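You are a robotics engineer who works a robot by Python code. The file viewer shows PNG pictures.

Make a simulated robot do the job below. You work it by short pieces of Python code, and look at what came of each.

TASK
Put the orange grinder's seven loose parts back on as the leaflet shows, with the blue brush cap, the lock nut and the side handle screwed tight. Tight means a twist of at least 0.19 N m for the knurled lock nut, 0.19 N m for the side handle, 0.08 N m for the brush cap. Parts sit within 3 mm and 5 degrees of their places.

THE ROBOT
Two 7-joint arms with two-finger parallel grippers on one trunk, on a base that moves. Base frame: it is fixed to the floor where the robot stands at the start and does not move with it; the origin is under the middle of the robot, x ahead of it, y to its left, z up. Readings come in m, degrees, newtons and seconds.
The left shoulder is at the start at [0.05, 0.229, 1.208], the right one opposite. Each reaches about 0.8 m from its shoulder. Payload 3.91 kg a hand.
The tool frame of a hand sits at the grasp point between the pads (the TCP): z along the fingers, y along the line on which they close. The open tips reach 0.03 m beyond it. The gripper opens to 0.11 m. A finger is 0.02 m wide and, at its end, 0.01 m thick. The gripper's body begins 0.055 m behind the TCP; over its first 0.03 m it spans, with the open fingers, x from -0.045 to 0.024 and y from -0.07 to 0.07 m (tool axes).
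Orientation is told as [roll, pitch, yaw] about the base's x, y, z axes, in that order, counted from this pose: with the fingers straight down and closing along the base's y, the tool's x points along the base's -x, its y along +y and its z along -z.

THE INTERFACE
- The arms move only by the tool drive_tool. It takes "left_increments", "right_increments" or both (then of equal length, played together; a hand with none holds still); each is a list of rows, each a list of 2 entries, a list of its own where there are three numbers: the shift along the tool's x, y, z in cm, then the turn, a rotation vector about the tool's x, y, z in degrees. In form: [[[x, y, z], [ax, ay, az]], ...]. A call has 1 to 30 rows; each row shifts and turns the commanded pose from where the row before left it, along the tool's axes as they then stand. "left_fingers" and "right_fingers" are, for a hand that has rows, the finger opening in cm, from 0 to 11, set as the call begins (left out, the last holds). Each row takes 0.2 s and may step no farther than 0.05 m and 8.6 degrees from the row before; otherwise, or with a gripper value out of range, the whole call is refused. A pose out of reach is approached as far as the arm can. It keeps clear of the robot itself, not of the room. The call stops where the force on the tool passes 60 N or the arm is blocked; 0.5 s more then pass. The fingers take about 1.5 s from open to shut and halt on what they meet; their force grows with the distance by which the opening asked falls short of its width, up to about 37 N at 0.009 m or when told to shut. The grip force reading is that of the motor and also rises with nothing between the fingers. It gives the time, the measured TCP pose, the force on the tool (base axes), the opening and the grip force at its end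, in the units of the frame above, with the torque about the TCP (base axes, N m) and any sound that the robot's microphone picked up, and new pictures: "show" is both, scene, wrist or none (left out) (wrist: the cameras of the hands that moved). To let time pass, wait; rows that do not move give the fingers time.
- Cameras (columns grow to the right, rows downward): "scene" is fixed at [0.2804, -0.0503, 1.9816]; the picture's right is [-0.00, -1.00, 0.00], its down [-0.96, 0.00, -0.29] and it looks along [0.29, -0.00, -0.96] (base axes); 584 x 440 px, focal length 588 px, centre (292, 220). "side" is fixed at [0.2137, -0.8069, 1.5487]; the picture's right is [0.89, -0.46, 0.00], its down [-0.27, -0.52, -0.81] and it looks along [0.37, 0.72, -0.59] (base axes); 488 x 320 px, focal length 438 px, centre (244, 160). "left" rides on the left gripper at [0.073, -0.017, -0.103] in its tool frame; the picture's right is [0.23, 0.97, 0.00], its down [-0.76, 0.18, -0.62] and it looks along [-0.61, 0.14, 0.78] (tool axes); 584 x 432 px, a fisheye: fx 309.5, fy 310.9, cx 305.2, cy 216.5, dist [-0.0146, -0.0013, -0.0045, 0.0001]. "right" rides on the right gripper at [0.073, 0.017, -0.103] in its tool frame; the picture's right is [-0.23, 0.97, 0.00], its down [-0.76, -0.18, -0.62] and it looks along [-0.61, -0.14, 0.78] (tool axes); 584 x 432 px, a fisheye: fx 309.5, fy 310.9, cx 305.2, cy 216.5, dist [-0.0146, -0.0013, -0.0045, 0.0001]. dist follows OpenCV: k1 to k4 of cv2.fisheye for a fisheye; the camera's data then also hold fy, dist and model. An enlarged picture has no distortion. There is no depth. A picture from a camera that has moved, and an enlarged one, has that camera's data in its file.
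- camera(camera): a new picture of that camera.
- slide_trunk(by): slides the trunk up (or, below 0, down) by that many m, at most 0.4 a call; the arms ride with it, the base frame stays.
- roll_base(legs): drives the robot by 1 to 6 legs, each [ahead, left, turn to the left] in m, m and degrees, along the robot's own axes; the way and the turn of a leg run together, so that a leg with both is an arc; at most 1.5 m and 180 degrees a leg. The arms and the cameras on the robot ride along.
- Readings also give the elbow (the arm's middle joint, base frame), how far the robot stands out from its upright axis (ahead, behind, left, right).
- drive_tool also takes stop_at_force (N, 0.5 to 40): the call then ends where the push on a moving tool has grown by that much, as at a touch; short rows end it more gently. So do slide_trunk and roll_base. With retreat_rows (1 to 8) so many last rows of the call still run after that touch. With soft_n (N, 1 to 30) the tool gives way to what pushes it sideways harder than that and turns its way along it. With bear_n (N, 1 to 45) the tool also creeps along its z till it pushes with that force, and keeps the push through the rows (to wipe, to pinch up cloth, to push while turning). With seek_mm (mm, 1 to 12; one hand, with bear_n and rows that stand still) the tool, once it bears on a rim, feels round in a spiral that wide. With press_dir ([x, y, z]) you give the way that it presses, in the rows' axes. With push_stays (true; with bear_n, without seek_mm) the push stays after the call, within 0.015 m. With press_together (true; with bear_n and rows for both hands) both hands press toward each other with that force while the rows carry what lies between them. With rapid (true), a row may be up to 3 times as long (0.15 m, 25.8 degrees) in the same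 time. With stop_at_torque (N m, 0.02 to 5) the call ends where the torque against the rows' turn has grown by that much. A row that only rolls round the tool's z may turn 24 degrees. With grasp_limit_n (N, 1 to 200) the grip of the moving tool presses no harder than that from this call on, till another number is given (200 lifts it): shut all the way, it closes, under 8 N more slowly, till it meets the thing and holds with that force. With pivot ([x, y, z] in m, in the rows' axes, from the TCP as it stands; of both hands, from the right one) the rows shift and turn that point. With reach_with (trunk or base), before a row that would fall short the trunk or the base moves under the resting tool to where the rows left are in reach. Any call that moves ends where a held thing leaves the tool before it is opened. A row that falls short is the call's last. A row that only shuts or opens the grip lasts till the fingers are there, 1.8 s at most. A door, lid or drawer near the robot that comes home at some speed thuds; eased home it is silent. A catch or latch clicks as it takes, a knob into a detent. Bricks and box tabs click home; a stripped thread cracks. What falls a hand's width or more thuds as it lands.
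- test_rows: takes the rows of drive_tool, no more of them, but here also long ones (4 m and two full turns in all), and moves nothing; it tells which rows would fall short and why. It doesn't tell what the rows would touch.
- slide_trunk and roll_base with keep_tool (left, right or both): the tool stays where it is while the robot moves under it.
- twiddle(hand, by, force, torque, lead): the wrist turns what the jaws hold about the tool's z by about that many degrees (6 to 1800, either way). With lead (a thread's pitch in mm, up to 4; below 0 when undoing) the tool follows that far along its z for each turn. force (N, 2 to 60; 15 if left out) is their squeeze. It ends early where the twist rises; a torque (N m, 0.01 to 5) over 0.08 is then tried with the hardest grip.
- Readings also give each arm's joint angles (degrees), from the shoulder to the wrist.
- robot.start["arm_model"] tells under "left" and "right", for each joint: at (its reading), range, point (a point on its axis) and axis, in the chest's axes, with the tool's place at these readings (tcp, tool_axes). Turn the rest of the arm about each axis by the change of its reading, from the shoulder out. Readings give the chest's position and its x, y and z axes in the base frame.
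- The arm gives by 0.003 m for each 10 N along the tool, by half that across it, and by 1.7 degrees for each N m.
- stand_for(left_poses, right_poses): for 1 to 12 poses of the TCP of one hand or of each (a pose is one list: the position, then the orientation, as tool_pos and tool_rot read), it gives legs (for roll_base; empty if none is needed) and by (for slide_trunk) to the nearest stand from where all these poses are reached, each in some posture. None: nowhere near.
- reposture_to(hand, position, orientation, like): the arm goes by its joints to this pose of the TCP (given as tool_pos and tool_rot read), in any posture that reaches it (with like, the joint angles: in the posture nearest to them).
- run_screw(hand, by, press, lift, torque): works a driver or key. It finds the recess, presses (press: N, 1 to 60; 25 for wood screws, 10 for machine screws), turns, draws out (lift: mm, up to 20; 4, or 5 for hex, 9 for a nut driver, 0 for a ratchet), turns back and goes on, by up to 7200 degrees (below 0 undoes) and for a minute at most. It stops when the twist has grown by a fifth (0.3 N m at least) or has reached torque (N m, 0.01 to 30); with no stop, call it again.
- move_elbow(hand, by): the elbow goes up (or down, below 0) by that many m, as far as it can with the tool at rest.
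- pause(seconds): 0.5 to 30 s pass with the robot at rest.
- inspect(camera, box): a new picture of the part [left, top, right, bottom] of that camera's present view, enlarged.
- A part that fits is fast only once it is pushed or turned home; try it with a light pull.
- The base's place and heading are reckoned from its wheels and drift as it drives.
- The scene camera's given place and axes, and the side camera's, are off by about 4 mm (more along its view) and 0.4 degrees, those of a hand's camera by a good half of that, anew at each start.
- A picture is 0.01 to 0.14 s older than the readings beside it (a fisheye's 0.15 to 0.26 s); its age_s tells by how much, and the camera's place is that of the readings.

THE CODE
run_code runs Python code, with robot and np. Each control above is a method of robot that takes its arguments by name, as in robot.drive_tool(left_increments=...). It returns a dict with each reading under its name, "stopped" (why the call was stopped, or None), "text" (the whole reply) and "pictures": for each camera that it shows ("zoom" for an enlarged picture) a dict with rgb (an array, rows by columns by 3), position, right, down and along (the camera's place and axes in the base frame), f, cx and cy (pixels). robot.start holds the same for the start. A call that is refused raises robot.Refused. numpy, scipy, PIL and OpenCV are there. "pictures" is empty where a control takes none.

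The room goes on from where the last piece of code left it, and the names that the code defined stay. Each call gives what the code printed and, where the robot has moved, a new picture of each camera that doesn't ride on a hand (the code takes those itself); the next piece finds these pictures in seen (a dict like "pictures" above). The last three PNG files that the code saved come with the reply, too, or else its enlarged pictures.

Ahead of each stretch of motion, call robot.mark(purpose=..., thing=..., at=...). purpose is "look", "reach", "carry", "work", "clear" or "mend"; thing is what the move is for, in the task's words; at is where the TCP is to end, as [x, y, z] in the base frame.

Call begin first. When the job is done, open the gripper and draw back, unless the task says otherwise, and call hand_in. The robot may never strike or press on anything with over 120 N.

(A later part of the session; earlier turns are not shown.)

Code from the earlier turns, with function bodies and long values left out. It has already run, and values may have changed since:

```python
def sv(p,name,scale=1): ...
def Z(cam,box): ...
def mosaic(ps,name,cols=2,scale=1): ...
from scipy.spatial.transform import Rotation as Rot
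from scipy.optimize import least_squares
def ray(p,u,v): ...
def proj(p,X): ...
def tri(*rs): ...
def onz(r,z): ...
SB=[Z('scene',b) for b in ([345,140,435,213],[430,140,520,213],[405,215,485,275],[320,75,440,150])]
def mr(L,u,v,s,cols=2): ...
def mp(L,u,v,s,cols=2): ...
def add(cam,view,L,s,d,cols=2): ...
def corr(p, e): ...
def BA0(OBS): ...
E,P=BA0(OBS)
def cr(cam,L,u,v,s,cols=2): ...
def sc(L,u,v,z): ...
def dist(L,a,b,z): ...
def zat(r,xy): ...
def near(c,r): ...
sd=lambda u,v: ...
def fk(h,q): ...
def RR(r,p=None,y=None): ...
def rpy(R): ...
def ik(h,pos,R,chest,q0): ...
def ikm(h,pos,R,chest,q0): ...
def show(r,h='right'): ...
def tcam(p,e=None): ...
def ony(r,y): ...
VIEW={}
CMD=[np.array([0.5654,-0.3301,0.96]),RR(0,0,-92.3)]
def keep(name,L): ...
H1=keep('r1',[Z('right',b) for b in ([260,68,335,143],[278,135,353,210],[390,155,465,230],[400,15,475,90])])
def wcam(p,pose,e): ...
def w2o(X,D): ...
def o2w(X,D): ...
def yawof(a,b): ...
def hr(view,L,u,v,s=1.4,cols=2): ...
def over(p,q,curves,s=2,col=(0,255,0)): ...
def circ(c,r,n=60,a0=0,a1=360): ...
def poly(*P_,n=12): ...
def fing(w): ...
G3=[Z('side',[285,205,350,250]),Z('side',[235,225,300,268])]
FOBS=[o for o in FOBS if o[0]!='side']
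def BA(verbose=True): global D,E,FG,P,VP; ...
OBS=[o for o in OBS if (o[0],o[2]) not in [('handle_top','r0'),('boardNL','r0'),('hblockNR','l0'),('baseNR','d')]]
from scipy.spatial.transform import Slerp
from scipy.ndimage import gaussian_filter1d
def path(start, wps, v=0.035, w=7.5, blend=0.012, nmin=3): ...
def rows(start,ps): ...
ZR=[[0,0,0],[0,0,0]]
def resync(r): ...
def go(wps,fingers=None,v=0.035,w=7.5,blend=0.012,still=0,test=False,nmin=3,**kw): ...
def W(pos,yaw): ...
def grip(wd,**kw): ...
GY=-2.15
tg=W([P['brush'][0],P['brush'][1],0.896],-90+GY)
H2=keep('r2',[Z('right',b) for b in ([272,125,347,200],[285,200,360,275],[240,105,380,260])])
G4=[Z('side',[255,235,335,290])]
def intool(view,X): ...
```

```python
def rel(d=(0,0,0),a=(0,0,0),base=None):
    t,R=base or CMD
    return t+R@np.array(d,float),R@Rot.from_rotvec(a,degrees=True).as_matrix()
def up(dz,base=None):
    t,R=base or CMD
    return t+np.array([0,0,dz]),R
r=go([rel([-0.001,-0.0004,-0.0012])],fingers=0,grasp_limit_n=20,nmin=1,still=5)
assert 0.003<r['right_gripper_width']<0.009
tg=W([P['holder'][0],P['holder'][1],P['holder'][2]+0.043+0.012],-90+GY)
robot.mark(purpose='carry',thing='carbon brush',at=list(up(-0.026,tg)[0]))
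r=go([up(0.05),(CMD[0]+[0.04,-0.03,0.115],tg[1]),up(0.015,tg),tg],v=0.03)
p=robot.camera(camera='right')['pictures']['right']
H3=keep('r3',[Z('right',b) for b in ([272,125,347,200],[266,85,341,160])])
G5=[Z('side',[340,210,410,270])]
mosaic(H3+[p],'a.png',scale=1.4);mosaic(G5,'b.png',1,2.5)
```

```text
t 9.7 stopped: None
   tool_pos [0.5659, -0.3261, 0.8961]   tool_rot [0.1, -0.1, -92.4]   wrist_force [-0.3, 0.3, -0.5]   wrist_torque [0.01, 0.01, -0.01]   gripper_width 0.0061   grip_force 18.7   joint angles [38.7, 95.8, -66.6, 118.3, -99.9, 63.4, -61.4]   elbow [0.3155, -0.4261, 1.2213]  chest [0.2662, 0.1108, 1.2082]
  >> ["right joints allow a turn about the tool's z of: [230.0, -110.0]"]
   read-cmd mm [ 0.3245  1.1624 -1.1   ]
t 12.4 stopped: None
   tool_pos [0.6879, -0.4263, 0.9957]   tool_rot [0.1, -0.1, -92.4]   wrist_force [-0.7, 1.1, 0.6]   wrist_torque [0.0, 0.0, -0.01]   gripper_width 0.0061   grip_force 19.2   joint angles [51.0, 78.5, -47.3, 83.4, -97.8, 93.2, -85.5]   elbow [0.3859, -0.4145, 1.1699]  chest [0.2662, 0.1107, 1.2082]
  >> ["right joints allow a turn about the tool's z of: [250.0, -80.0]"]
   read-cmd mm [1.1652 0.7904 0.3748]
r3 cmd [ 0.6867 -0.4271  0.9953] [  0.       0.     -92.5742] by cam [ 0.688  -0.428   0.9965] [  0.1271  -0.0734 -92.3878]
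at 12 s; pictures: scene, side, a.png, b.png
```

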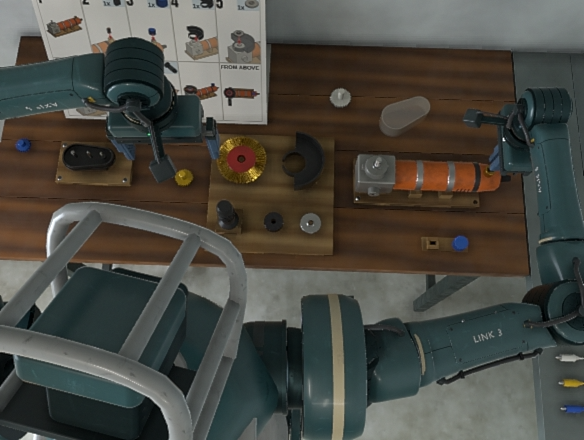

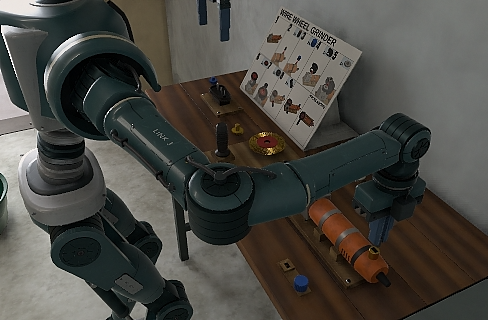

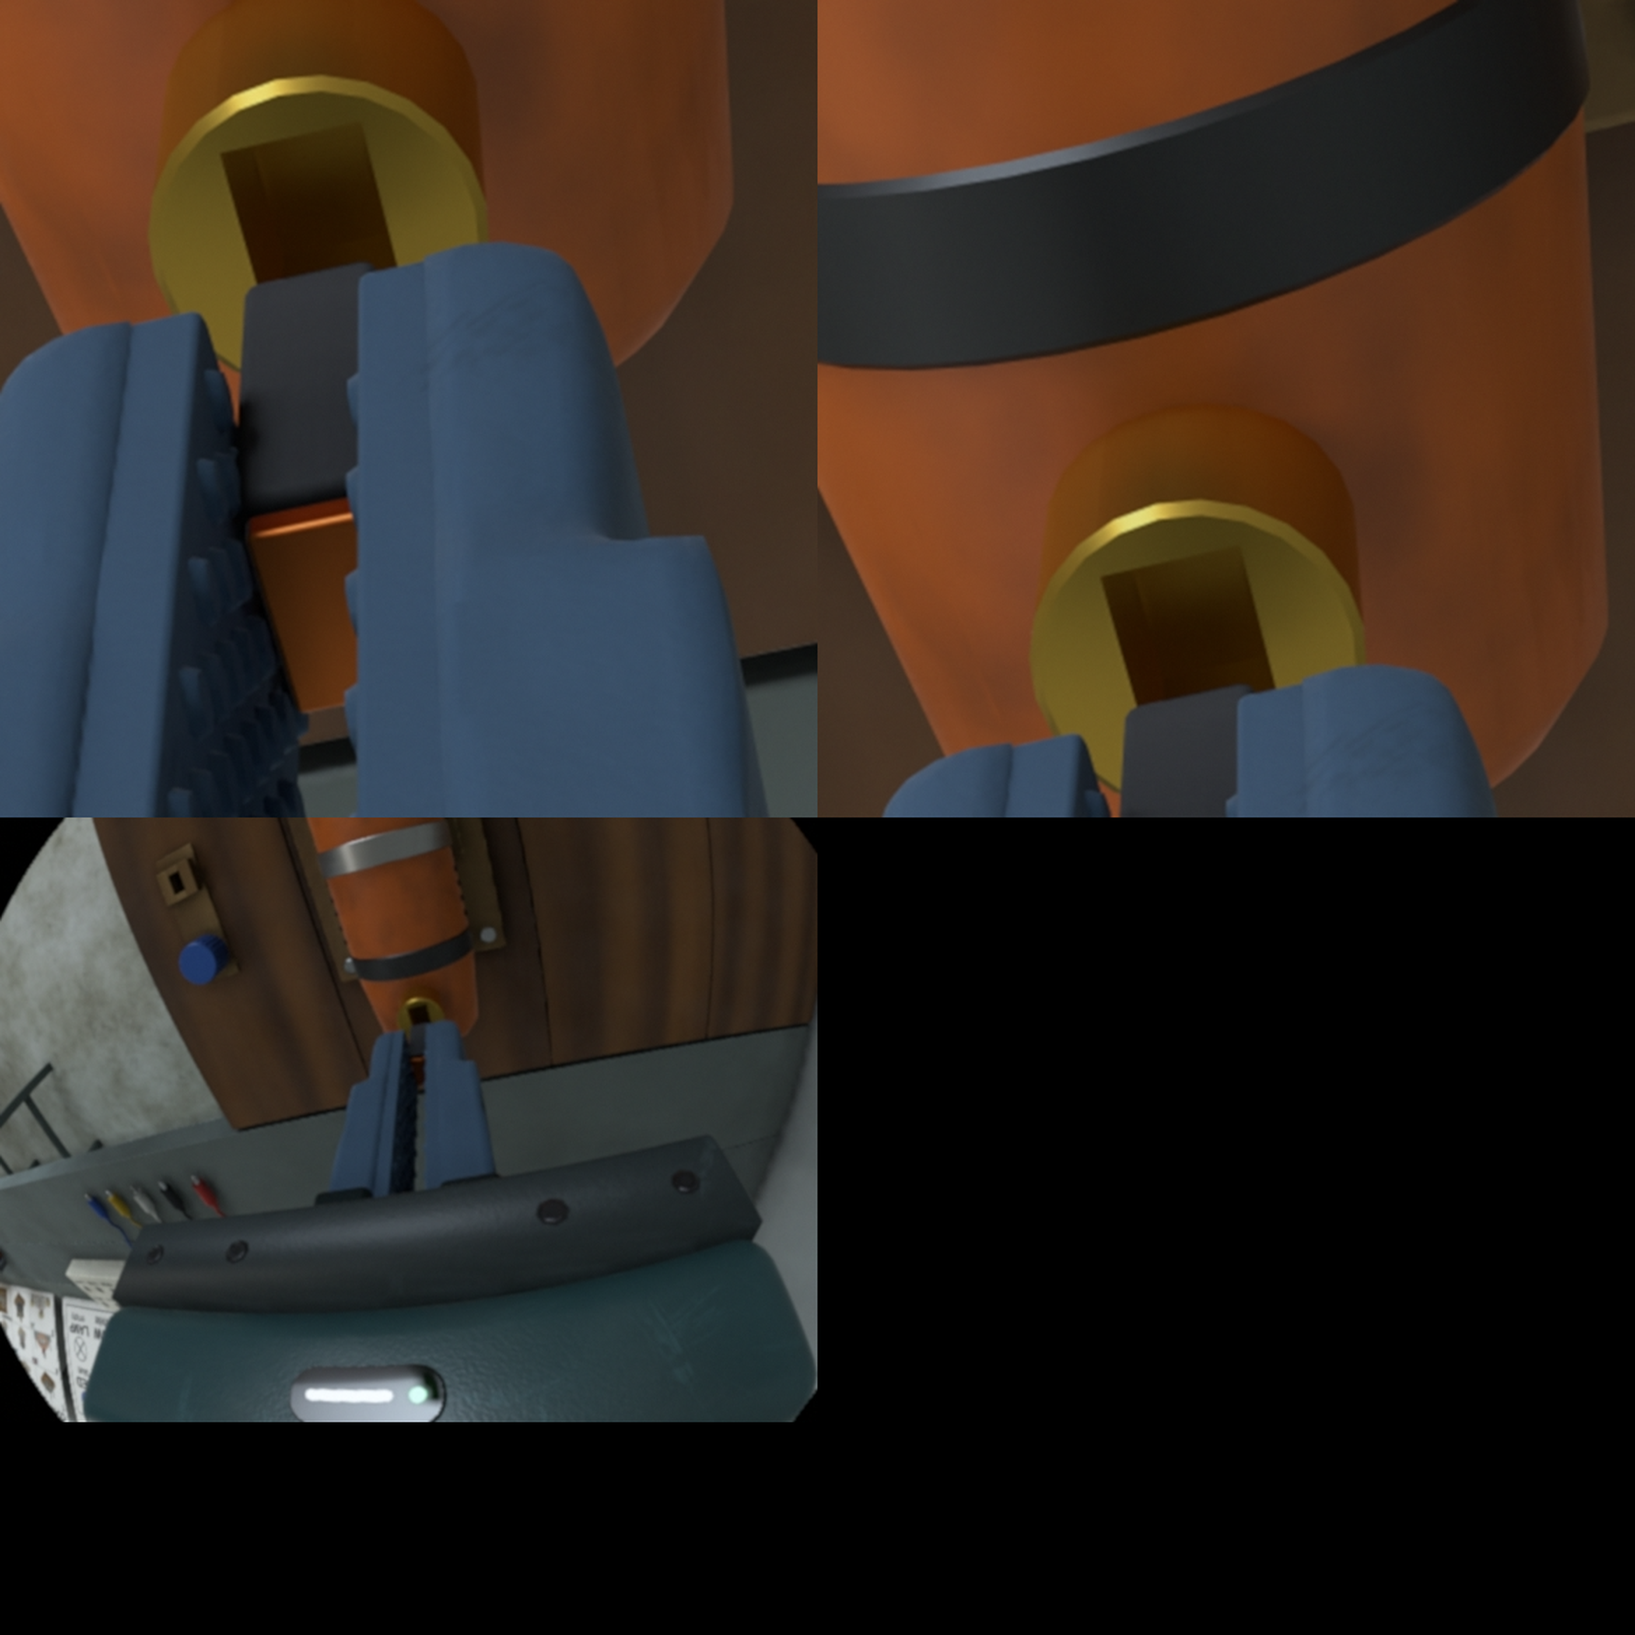

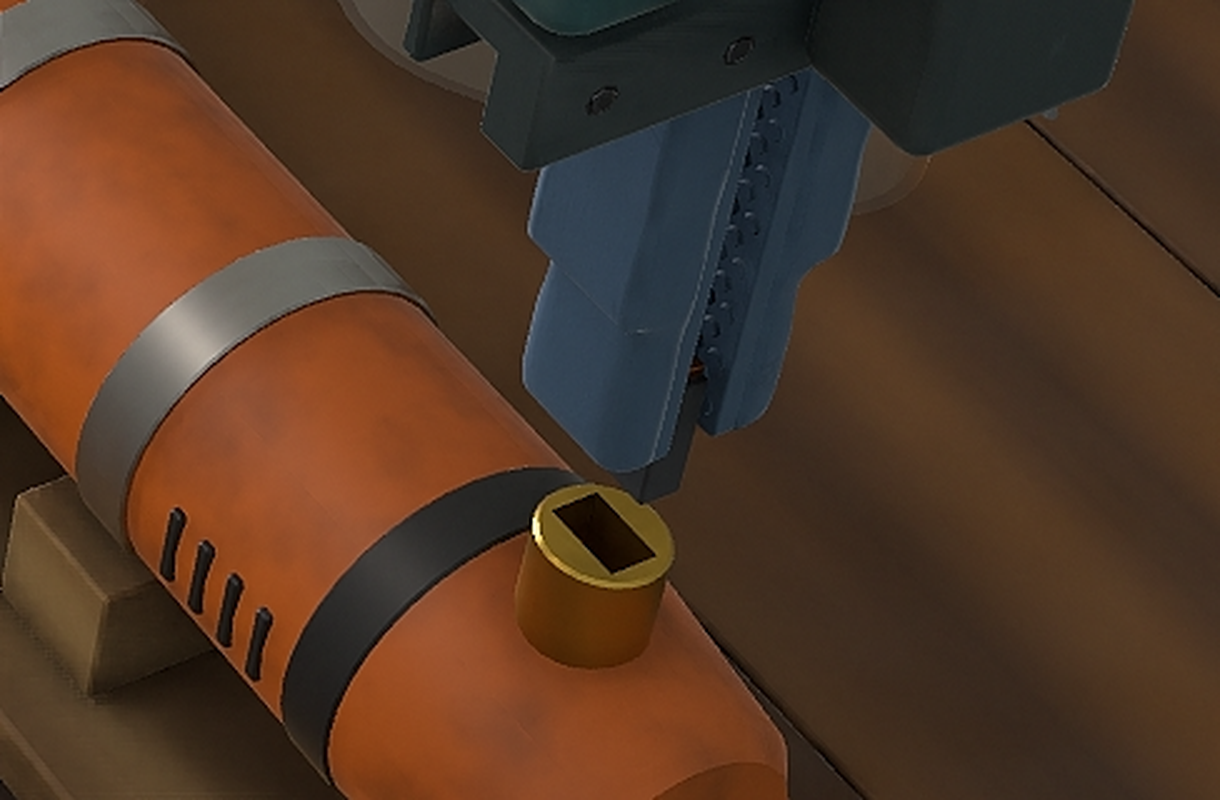

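```python
H3b=[Z('right',b) for b in ([95,10,165,80],[110,65,180,135],[315,50,385,120],[220,70,290,140])]
mosaic(H3b,'a.png',scale=1.4)
G6=[Z('scene',[455,135,530,192])];mosaic(G6,'b.png',1,2)
```

```text
at 12 s; pictures: a.png, b.png
```

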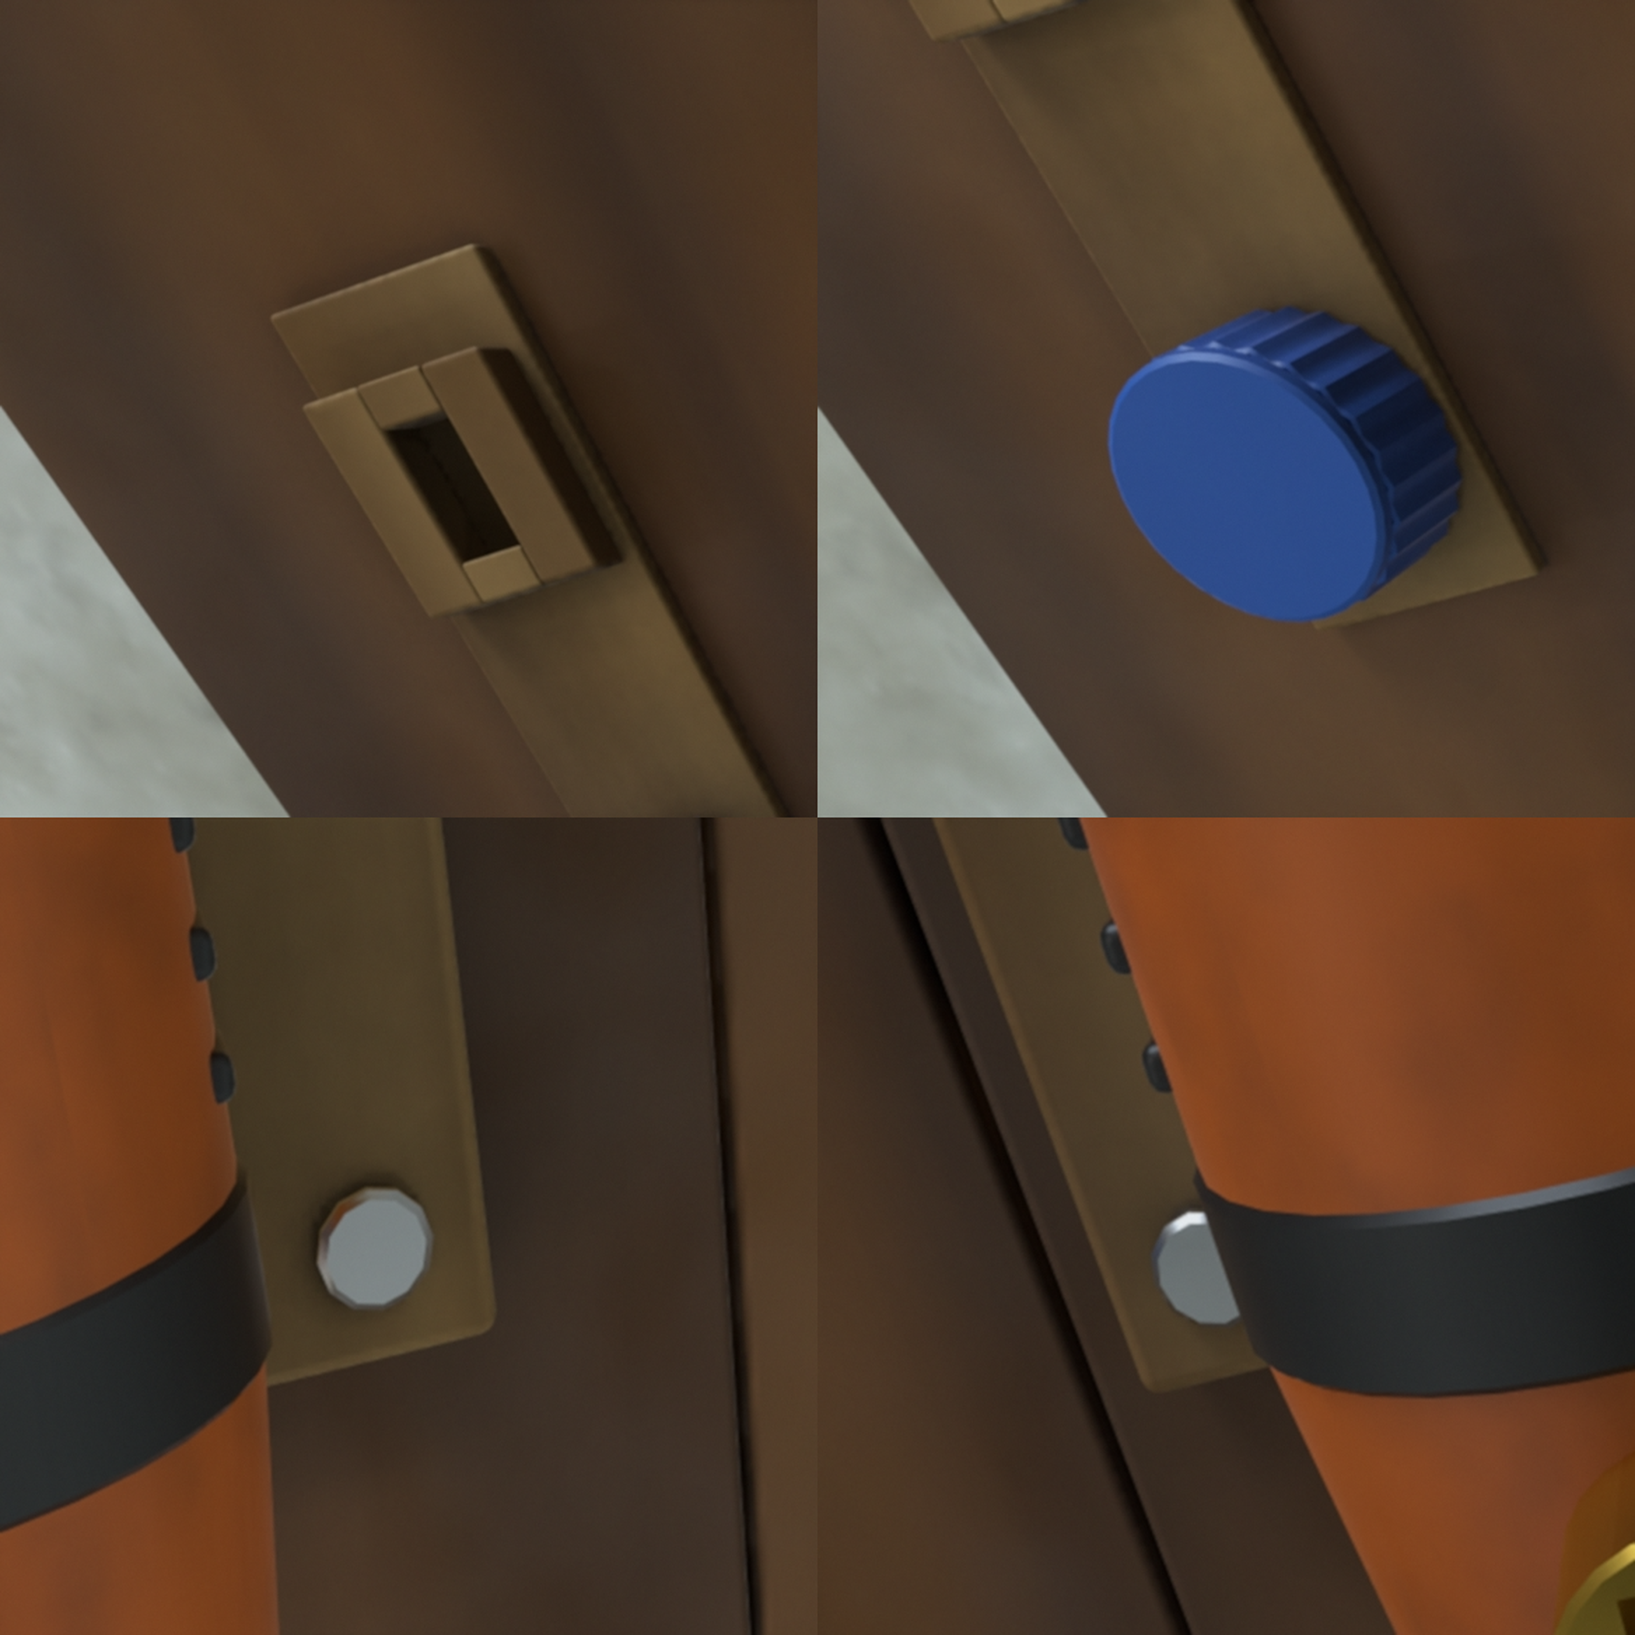

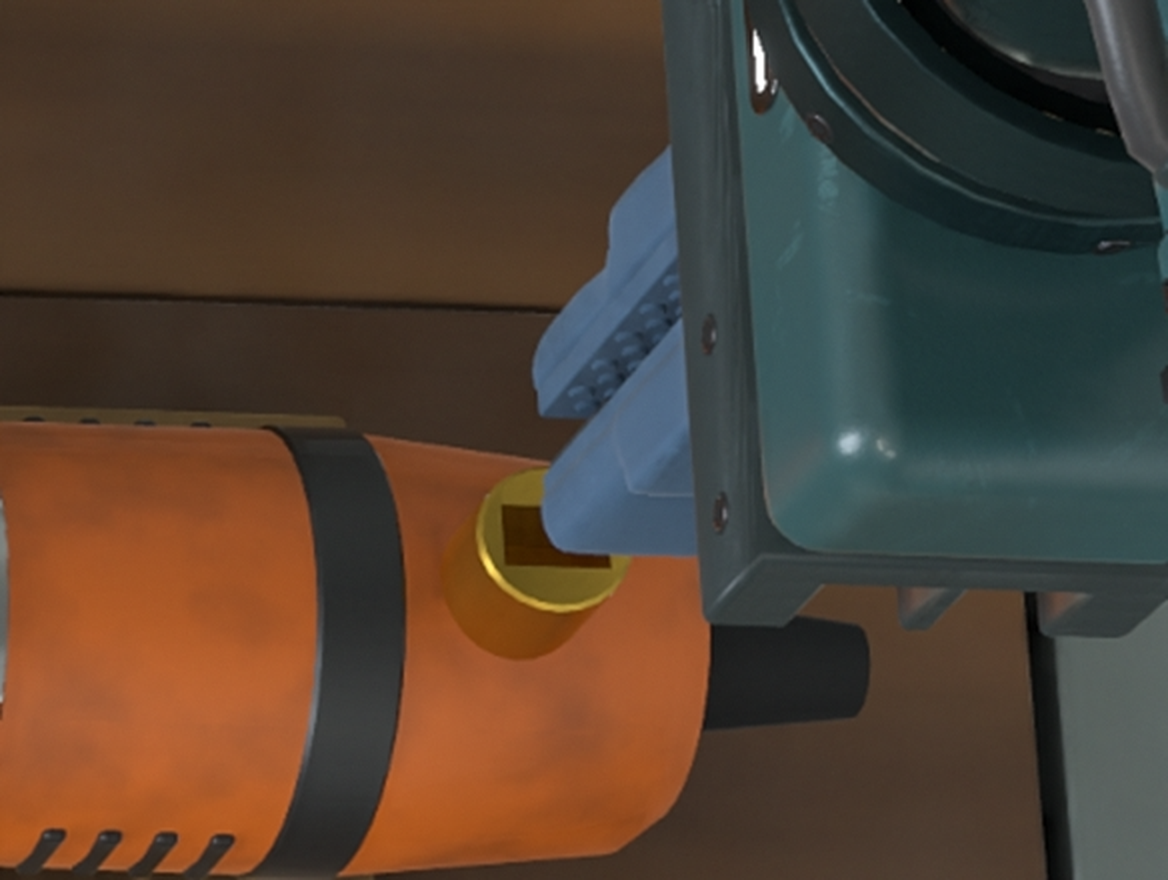

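```python
add('right','r3',H3b,1.4,{'trayNL':(270,318),'trayFL':(474,245),'sockNL':(302,408),'sockFL':(474,347),'sockNR':(432,618),'sockFR':(595,567),'cap':(1245,489),'trayFR':(1538,573),'trayNR':(1317,630),'bolt2':(1208,1274)})
add('right','r3',H3,1.4,{'hNL':(219,154),'hFL':(361,123)})
add('side','d',G5,2.5,{'hNL':(552,511),'hFL':(598,492),'hFR':(656,557),'hNR':(611,574)},cols=1)
add('scene','s',G6,2,{'hFL':(502,505),'hNL':(505,565),'hNR':(611,568)},cols=1)
add('scene','s',SB,1.4,{'hFR':(1388,236)})
for (u,v,sx,y) in [(200,311,1,-.00305),(359,275,1,.00305)]:
    FOBS.append(('right','r3')+mp(H3,u,v,1.4)+(sx,y))
FOBS.append(('side','r3')+mp(G5,714,437,2.5,1)+(-1,.00305))
FOBS.append(('scene','r3')+mp(G6,538,416,2,1)+(1,.00305))
BA()
for k in('hNL','hFL','hFR','hNR','holder'): print(k,P[k],intool('r3',P[k]))
print('brush in r2',intool('r2',P['brush']),P['brush'],P['trayFL'],P['cap'])
def box(c,h):
    return [np.array(c)+np.array(s)*h for s in [(1,-1,0),(1,1,0),(-1,1,0),(-1,-1,0)]]
def fb(x):
    B=box(x[:3],np.array([.0055,.0035,0]));res=[]
    for i,uv in((0,(246,286)),(1,(372,259))):
        p_,a,b=mp(H3,*uv,1.4);res+=list((proj(tcam(p_,E['right']),B[i])[0]-[a,b])/2)
    for i,uv in((3,(640,506)),(2,(681,490))):
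        p_,a,b=mp(G5,*uv,2.5,1);res+=list(proj(corr(p_,E['side']),VP['r3'][0]+VP['r3'][1]@B[i])[0]-[a,b])
    return res
s=least_squares(fb,[0,0,.042],x_scale=1e-3);print(s.x,s.fun)
```

```text
res ['trayNL', 'scene', 's'] [ 2.3626 -0.8376]
rms 0.6864286739571932 nfev 5 D [ 2.9712  0.5925 -0.2206] FG [0.0098 0.0277 0.0009]
right cam [ 1.3254  1.2838 -0.7231] [0.1357 0.1538 0.2119]
r0 [ 0.3666 -0.3112  1.2213] [0.0636 0.0227 0.088 ] minus cmd 
r1 [ 0.564  -0.3318  0.9607] [  0.2607  -0.194  -91.8567] minus cmd [-1.4227 -1.6518  0.709 ]
r2 [ 0.5639 -0.327   0.8946] [  0.1314  -0.1009 -92.1797] minus cmd [-2.1622 -0.6898 -1.4411]
r3 [ 0.6856 -0.4269  0.9954] [  0.091   -0.0283 -92.4153] minus cmd [-1.1034  0.1572  0.0776]
hNL [ 0.6812 -0.4207  0.941 ] [ 0.006  -0.0048  0.0544]
hFL [ 0.6891 -0.4211  0.9411] [0.006  0.0032 0.0544]
hFR [ 0.6884 -0.4341  0.9411] [-0.0071  0.003   0.0543]
hNR [ 0.6808 -0.4336  0.941 ] [-0.0068 -0.0046  0.0544]
holder [ 0.685  -0.4273  0.941 ] [-0.0003 -0.0007  0.0544]
brush in r2 [-0.0012 -0.0003  0.0171] [ 0.5636 -0.3282  0.8774] [ 0.5783 -0.3087  0.8539] [ 0.5614 -0.3799  0.8732]
[-0.0015  0.      0.0414] [-0.125   0.7077  1.7546  0.0866 -2.0878  0.1832 -2.0079  0.0184]
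at 12 s; pictures: none, as the robot has not moved
```

```python
r=go([rel([0.00105,-0.0008,0.005]),rel([0.00105,-0.0008,0.0245])],v=0.005,blend=0.001,stop_at_force=4,still=2)
H4=keep('r4',[Z('right',[272,125,347,200])])
G5b=[Z('side',[340,210,410,270])]
mosaic(H4+G5b,'a.png',scale=1.5)
```

```text
t 14.3 stopped: None
   tool_pos [0.6872, -0.4252, 0.971]   tool_rot [0.1, -0.1, -92.4]   wrist_force [-0.3, 0.5, -0.3]   wrist_torque [0.02, 0.0, 0.01]   gripper_width 0.0061   grip_force 19.2   joint angles [48.2, 78.3, -48.5, 83.2, -97.8, 89.3, -85.3]   elbow [0.3879, -0.4186, 1.1662]  chest [0.2662, 0.1108, 1.2082]
  >> ["right joints allow a turn about the tool's z of: [250.0, -80.0]"]
   read-cmd mm [1.2173 0.8055 0.1748]
r4 cmd [ 0.686  -0.426   0.9708] [  0.       0.     -92.5742] by cam [ 0.6883 -0.4259  0.9705] [  0.1427  -0.1059 -92.3542]
at 14 s; pictures: scene, side, a.png
```

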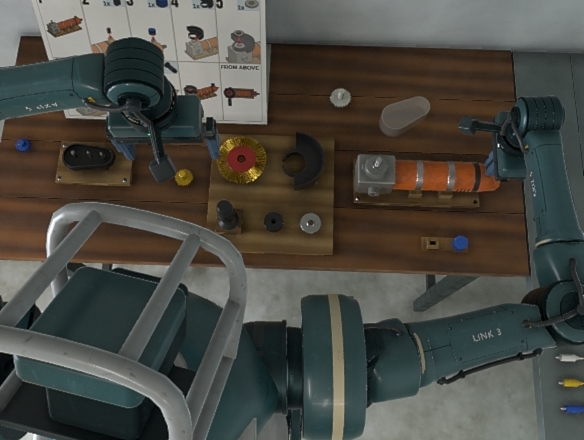

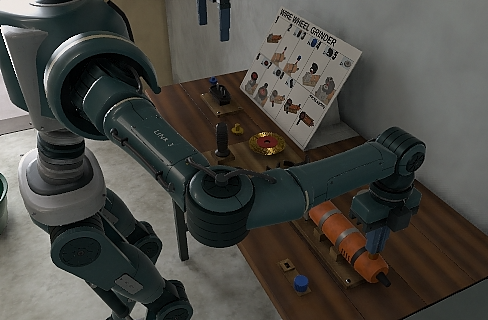

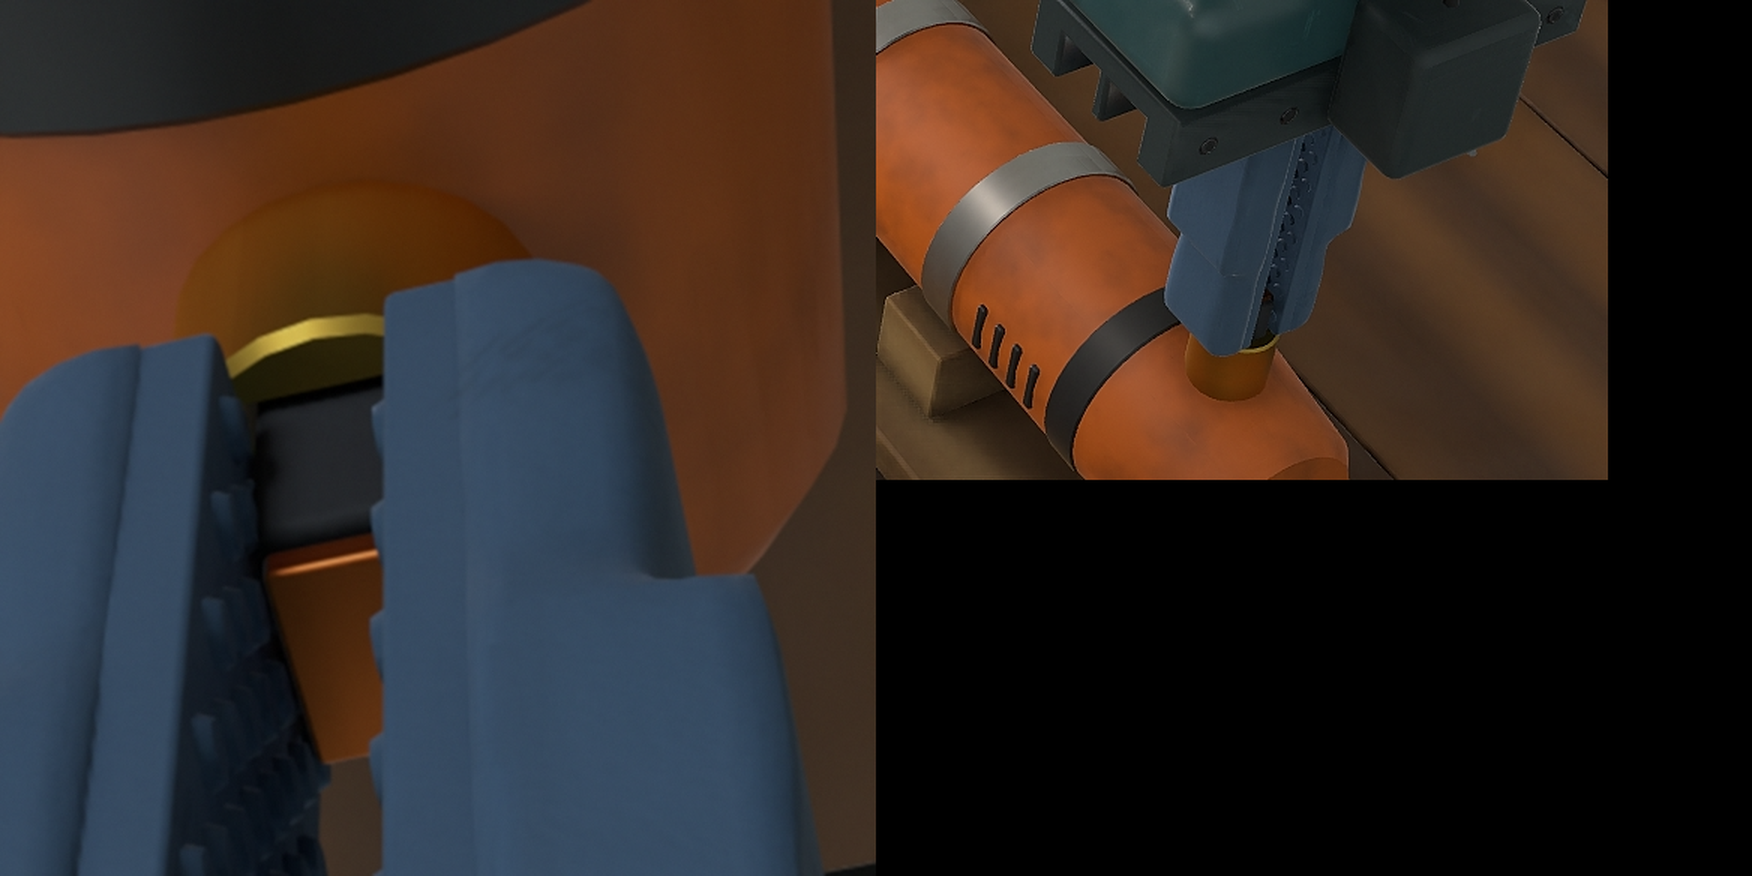

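```python
robot.mark(purpose='clear',thing='carbon brush',at=list(up(0.03)[0]))
r=grip(4.2)
tg=W([P['cap'][0],P['cap'][1],0.8895],-32)
robot.mark(purpose='reach',thing='blue brush cap',at=list(tg[0]))
r=go([up(0.035),(np.r_[tg[0][:2]+[0.01,-0.004],0.975],tg[1]),up(0.04,tg),tg],v=0.03)
p=robot.camera(camera='right')['pictures']['right']
H5=keep('r5',[Z('right',[255,115,355,215])])
G7=[Z('side',[340,222,410,275]),Z('scene',[455,140,530,197])]
mosaic(H5+[p]+G7,'a.png',scale=1.4)
```

```text
t 15.3 stopped: None
   tool_pos [0.6871, -0.4252, 0.971]   tool_rot [0.1, -0.1, -92.4]   wrist_force [0.0, -0.6, 0.3]   wrist_torque [0.02, 0.02, 0.01]   gripper_width 0.0422   grip_force 0.1   joint angles [48.2, 78.3, -48.5, 83.2, -97.8, 89.3, -85.3]   elbow [0.3879, -0.4186, 1.1662]  chest [0.2662, 0.1107, 1.2082]
  >> ["right joints allow a turn about the tool's z of: [250.0, -80.0]"]
t 18.8 stopped: None
   tool_pos [0.5636, -0.3788, 0.8892]   tool_rot [0.1, 0.1, -32.1]   wrist_force [0.2, -0.4, -0.2]   wrist_torque [0.01, 0.0, -0.01]   gripper_width 0.0422   grip_force 0.1   joint angles [37.0, 98.2, -67.6, 110.3, -94.4, 59.3, -132.7]   elbow [0.3075, -0.4267, 1.2336]  chest [0.2662, 0.1107, 1.2086]
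  >> ["right joints allow a turn about the tool's z of: [300.0, -40.0]"]
   read-cmd mm [-0.1288  0.1912 -0.3   ]
r5 cmd [ 0.5637 -0.379   0.8895] [  0.       0.     -32.2206] by cam [ 0.5639 -0.3796  0.8885] [  0.0575   0.0171 -32.2393]
at 19 s; pictures: scene, side, a.png
```

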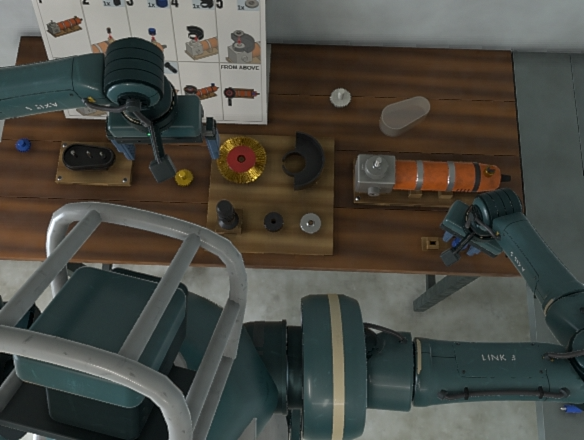

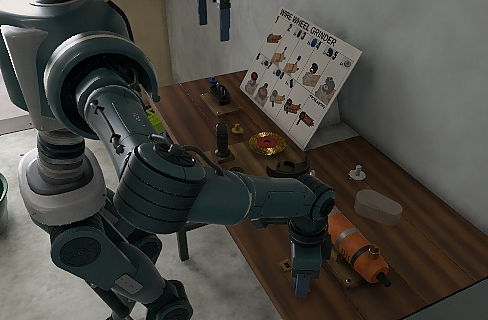

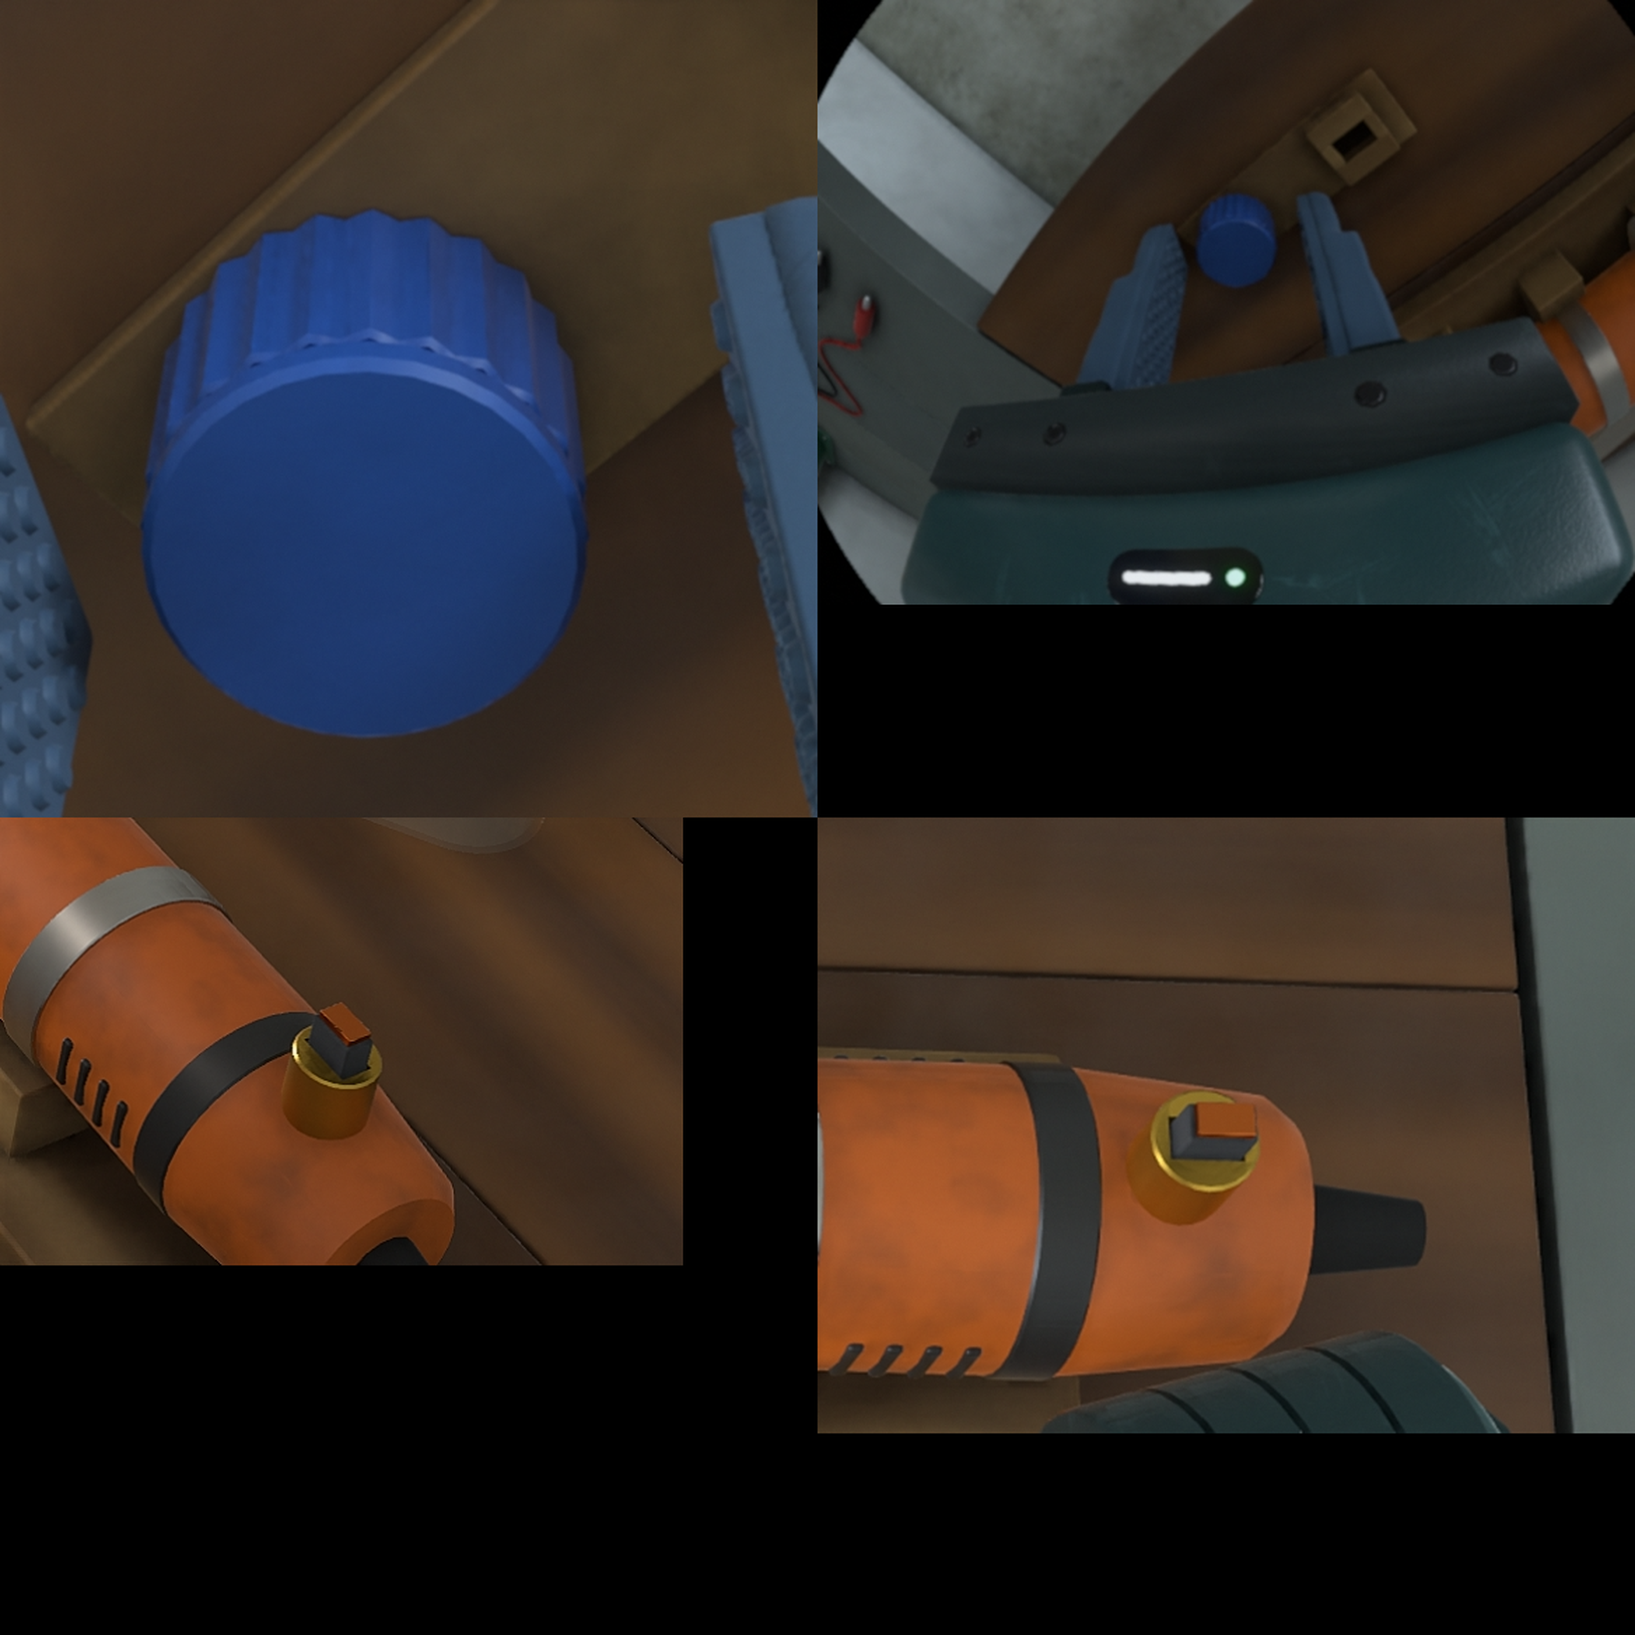

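```python
H5b=[Z('right',[340,42,440,142])];mosaic(H5b,'a.png',1,2)
print('brush top',tri(cr('side',G7[:1],345,1020-817.6,1.4,1),cr('scene',G7[1:],1226-817.6,1119-817.6,1.4,1)))
def fitc(Q):
    Q=np.array(Q)[:,:2];A=np.c_[2*Q,np.ones(len(Q))];s=np.linalg.lstsq(A,(Q**2).sum(1),rcond=None)[0]
    r=np.sqrt(s[2]+s[0]**2+s[1]**2);return s[:2],r,np.linalg.norm(Q-s[:2],axis=1)-r
def tray(L,u,v,s,cols=2):
    p,a,b=mp(L,u,v,s,cols);return ray(tcam(p,E['right']),a,b)
def tcirc(L,uvs,s,z,cols=2,name=None,view=None):
    c,r,e=fitc([onz(tray(L,u,v,s,cols),z) for u,v in uvs]);print('centre',c*1000,'r',r*1000,'err',(e*1000).round(2))
    if name:
        p=mp(L,*uvs[0],s,cols)[0];OBS.append((name,'right',view,p)+tuple(proj(tcam(p,E['right']),np.r_[c,z])[0]))
    return c,r
tcirc(H5,[(372,372),(365,737),(152,555),(578,555),(220,420),(515,425),(225,693),(510,688)],1.4,0.016,name='cap',view='r5')
```

```text
brush top (array([ 0.6846, -0.4272,  0.9517]), [np.float64(0.19), np.float64(0.19)])
centre [-1.1308 -1.2317] r 12.51542137177878 err [ 0.03  0.02 -0.07 -0.02 -0.04  0.05  0.09 -0.07]
at 19 s; pictures: a.png
```

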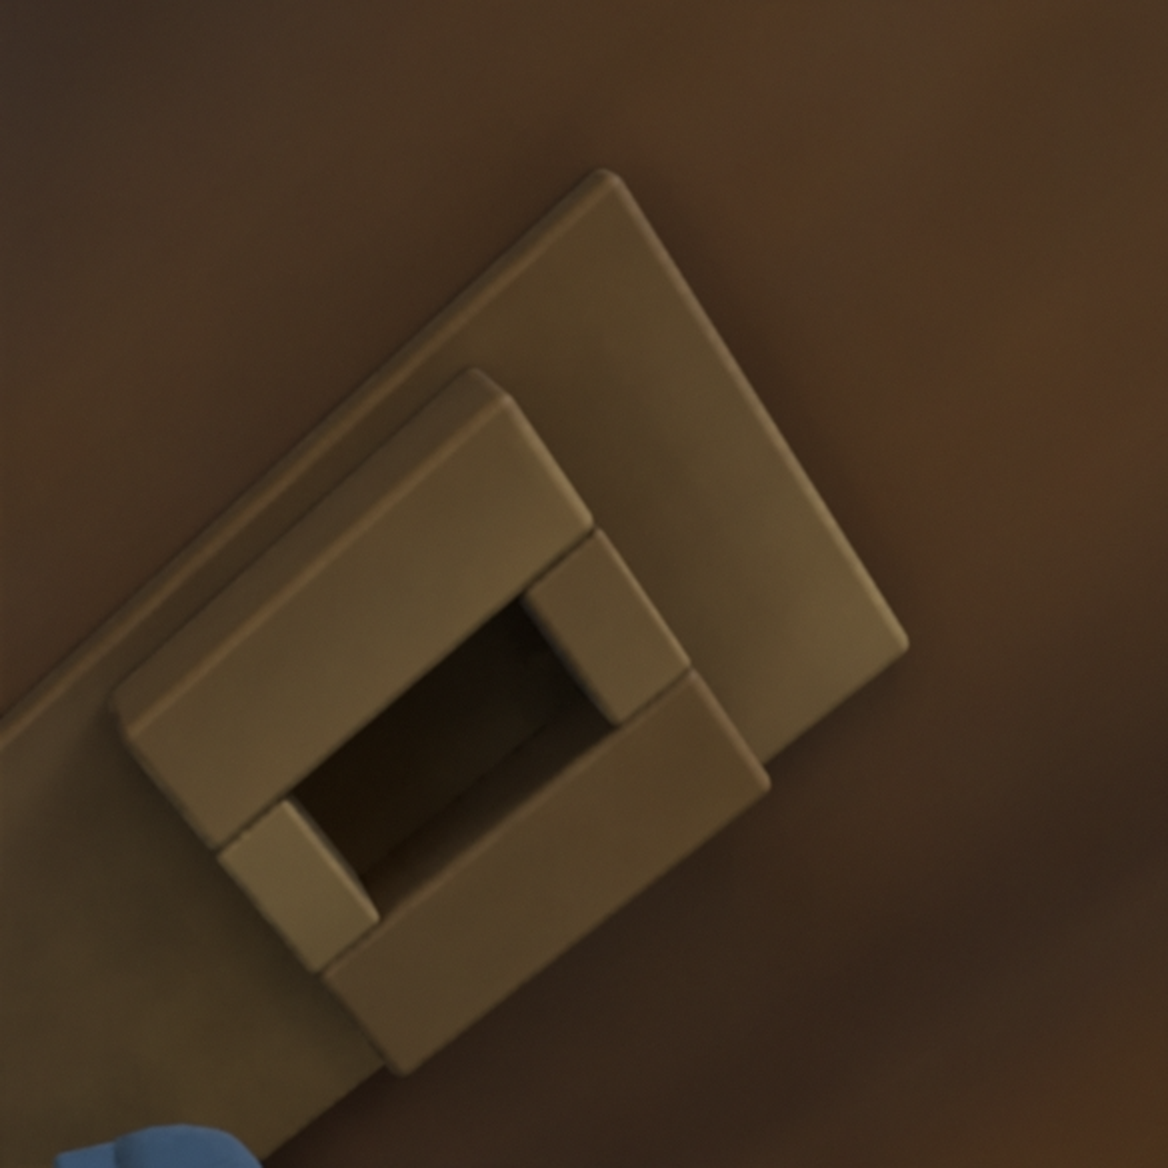

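```python
add('right','r5',H5b,2,{'trayNL':(617,177),'trayFL':(911,644),'sockNL':(506,393),'sockFL':(773,783),'sockFR':(402,1079),'sockNR':(126,735)},cols=1)
add('right','r5',H5,1.4,{'trayNR':(27,425)})
FOBS.append(('right','r5')+mp(H5,709,223,1.4)+(1,.0211))
OBS=[o for o in OBS if (o[0],o[2]) not in [('trayNL','s'),('cap','r1')]]
tcirc(H1,[(1225,385),(1220,668),(1057,526),(1388,526),(1105,425),(1340,427),(1105,626),(1338,625)],1.4,0.087,name='cap',view='r1')
BA()
print(intool('r5',P['cap']),P['cap'],P['holder'],intool('r3',P['holder']))
```

```text
centre [-47.8542  -1.4578] r 12.250279318031009 err [-0.    0.1  -0.07  0.02  0.19 -0.14 -0.15  0.05]
rms 0.7066164779612608 nfev 5 D [ 2.2243  0.3841 -0.1339] FG [0.0098 0.028  0.0009]
right cam [ 1.2606  0.9793 -0.5525] [0.0743 0.1782 0.212 ]
r1 [ 0.5644 -0.3317  0.9606] [  0.2653  -0.2096 -91.8819] minus cmd [-0.975  -1.5893  0.6208]
r2 [ 0.5643 -0.327   0.8945] [  0.1186  -0.1084 -92.2335] minus cmd [-1.7092 -0.6834 -1.5312]
r3 [ 0.6861 -0.427   0.9954] [  0.0851  -0.0305 -92.4697] minus cmd [-0.6374  0.0821  0.1008]
r5 [ 0.5621 -0.379   0.889 ] [  0.122    0.0553 -32.1571] minus cmd [-1.6364  0.0398 -0.5288]
[-0.0005 -0.0011  0.0158] [ 0.562  -0.3801  0.8732] [ 0.6855 -0.4273  0.9408] [-0.0003 -0.0007  0.0546]
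at 19 s; pictures: none, as the robot has not moved
```

```python
r=go([rel([-0.0007,-0.0011,0])],fingers=0,grasp_limit_n=20,nmin=1,still=4)
assert 0.02<r['right_gripper_width']<0.03
tg=W([P['holder'][0],P['holder'][1],0.997],-32)
tg=(tg[0]+[-0.001,-0.0003,0],tg[1])
robot.mark(purpose='carry',thing='blue brush cap',at=list(up(-0.026,tg)[0]))
r=go([up(0.05),(CMD[0]+[0.04,-0.015,0.12],tg[1]),up(0.012,tg),tg],v=0.03)
p=robot.camera(camera='right')['pictures']['right']
H6=keep('r6',[Z('right',[252,105,357,210])])
G8=[Z('side',[340,215,410,270]),Z('scene',[455,135,530,192])]
mosaic(H6+[p]+G8,'a.png',scale=1.4)
```

```text
t 21.1 stopped: None
   tool_pos [0.5642, -0.3806, 0.8904]   tool_rot [0.0, 0.1, -32.1]   wrist_force [-1.2, 1.5, 2.6]   wrist_torque [0.0, 0.02, -0.02]   gripper_width 0.0252   grip_force 18.3   joint angles [37.0, 98.1, -67.4, 109.9, -94.2, 59.5, -133.1]   elbow [0.3075, -0.4267, 1.2336]  chest [0.266, 0.111, 1.2086]
  >> ["right joints allow a turn about the tool's z of: [300.0, -30.0]"]
   read-cmd mm [ 0.4655 -0.305   0.9   ]
t 23.6 stopped: None
   tool_pos [0.6862, -0.4275, 0.9983]   tool_rot [0.0, 0.1, -32.1]   wrist_force [0.0, 0.0, -0.6]   wrist_torque [-0.02, 0.03, -0.03]   gripper_width 0.0252   grip_force 17.9   joint angles [49.6, 78.2, -45.1, 83.0, -98.1, 94.1, -146.1]   elbow [0.3876, -0.4152, 1.1683]  chest [0.2662, 0.1108, 1.2086]
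  >> ["right joints allow a turn about the tool's z of: [320.0, -20.0]"]
   read-cmd mm [ 0.0282 -0.1673  1.3   ]
r6 cmd [ 0.6862 -0.4273  0.997 ] [  0.       0.     -32.1339] by cam [ 0.6866 -0.4285  0.9971] [  0.0529   0.0182 -32.2223]
at 24 s; pictures: scene, side, a.png
```

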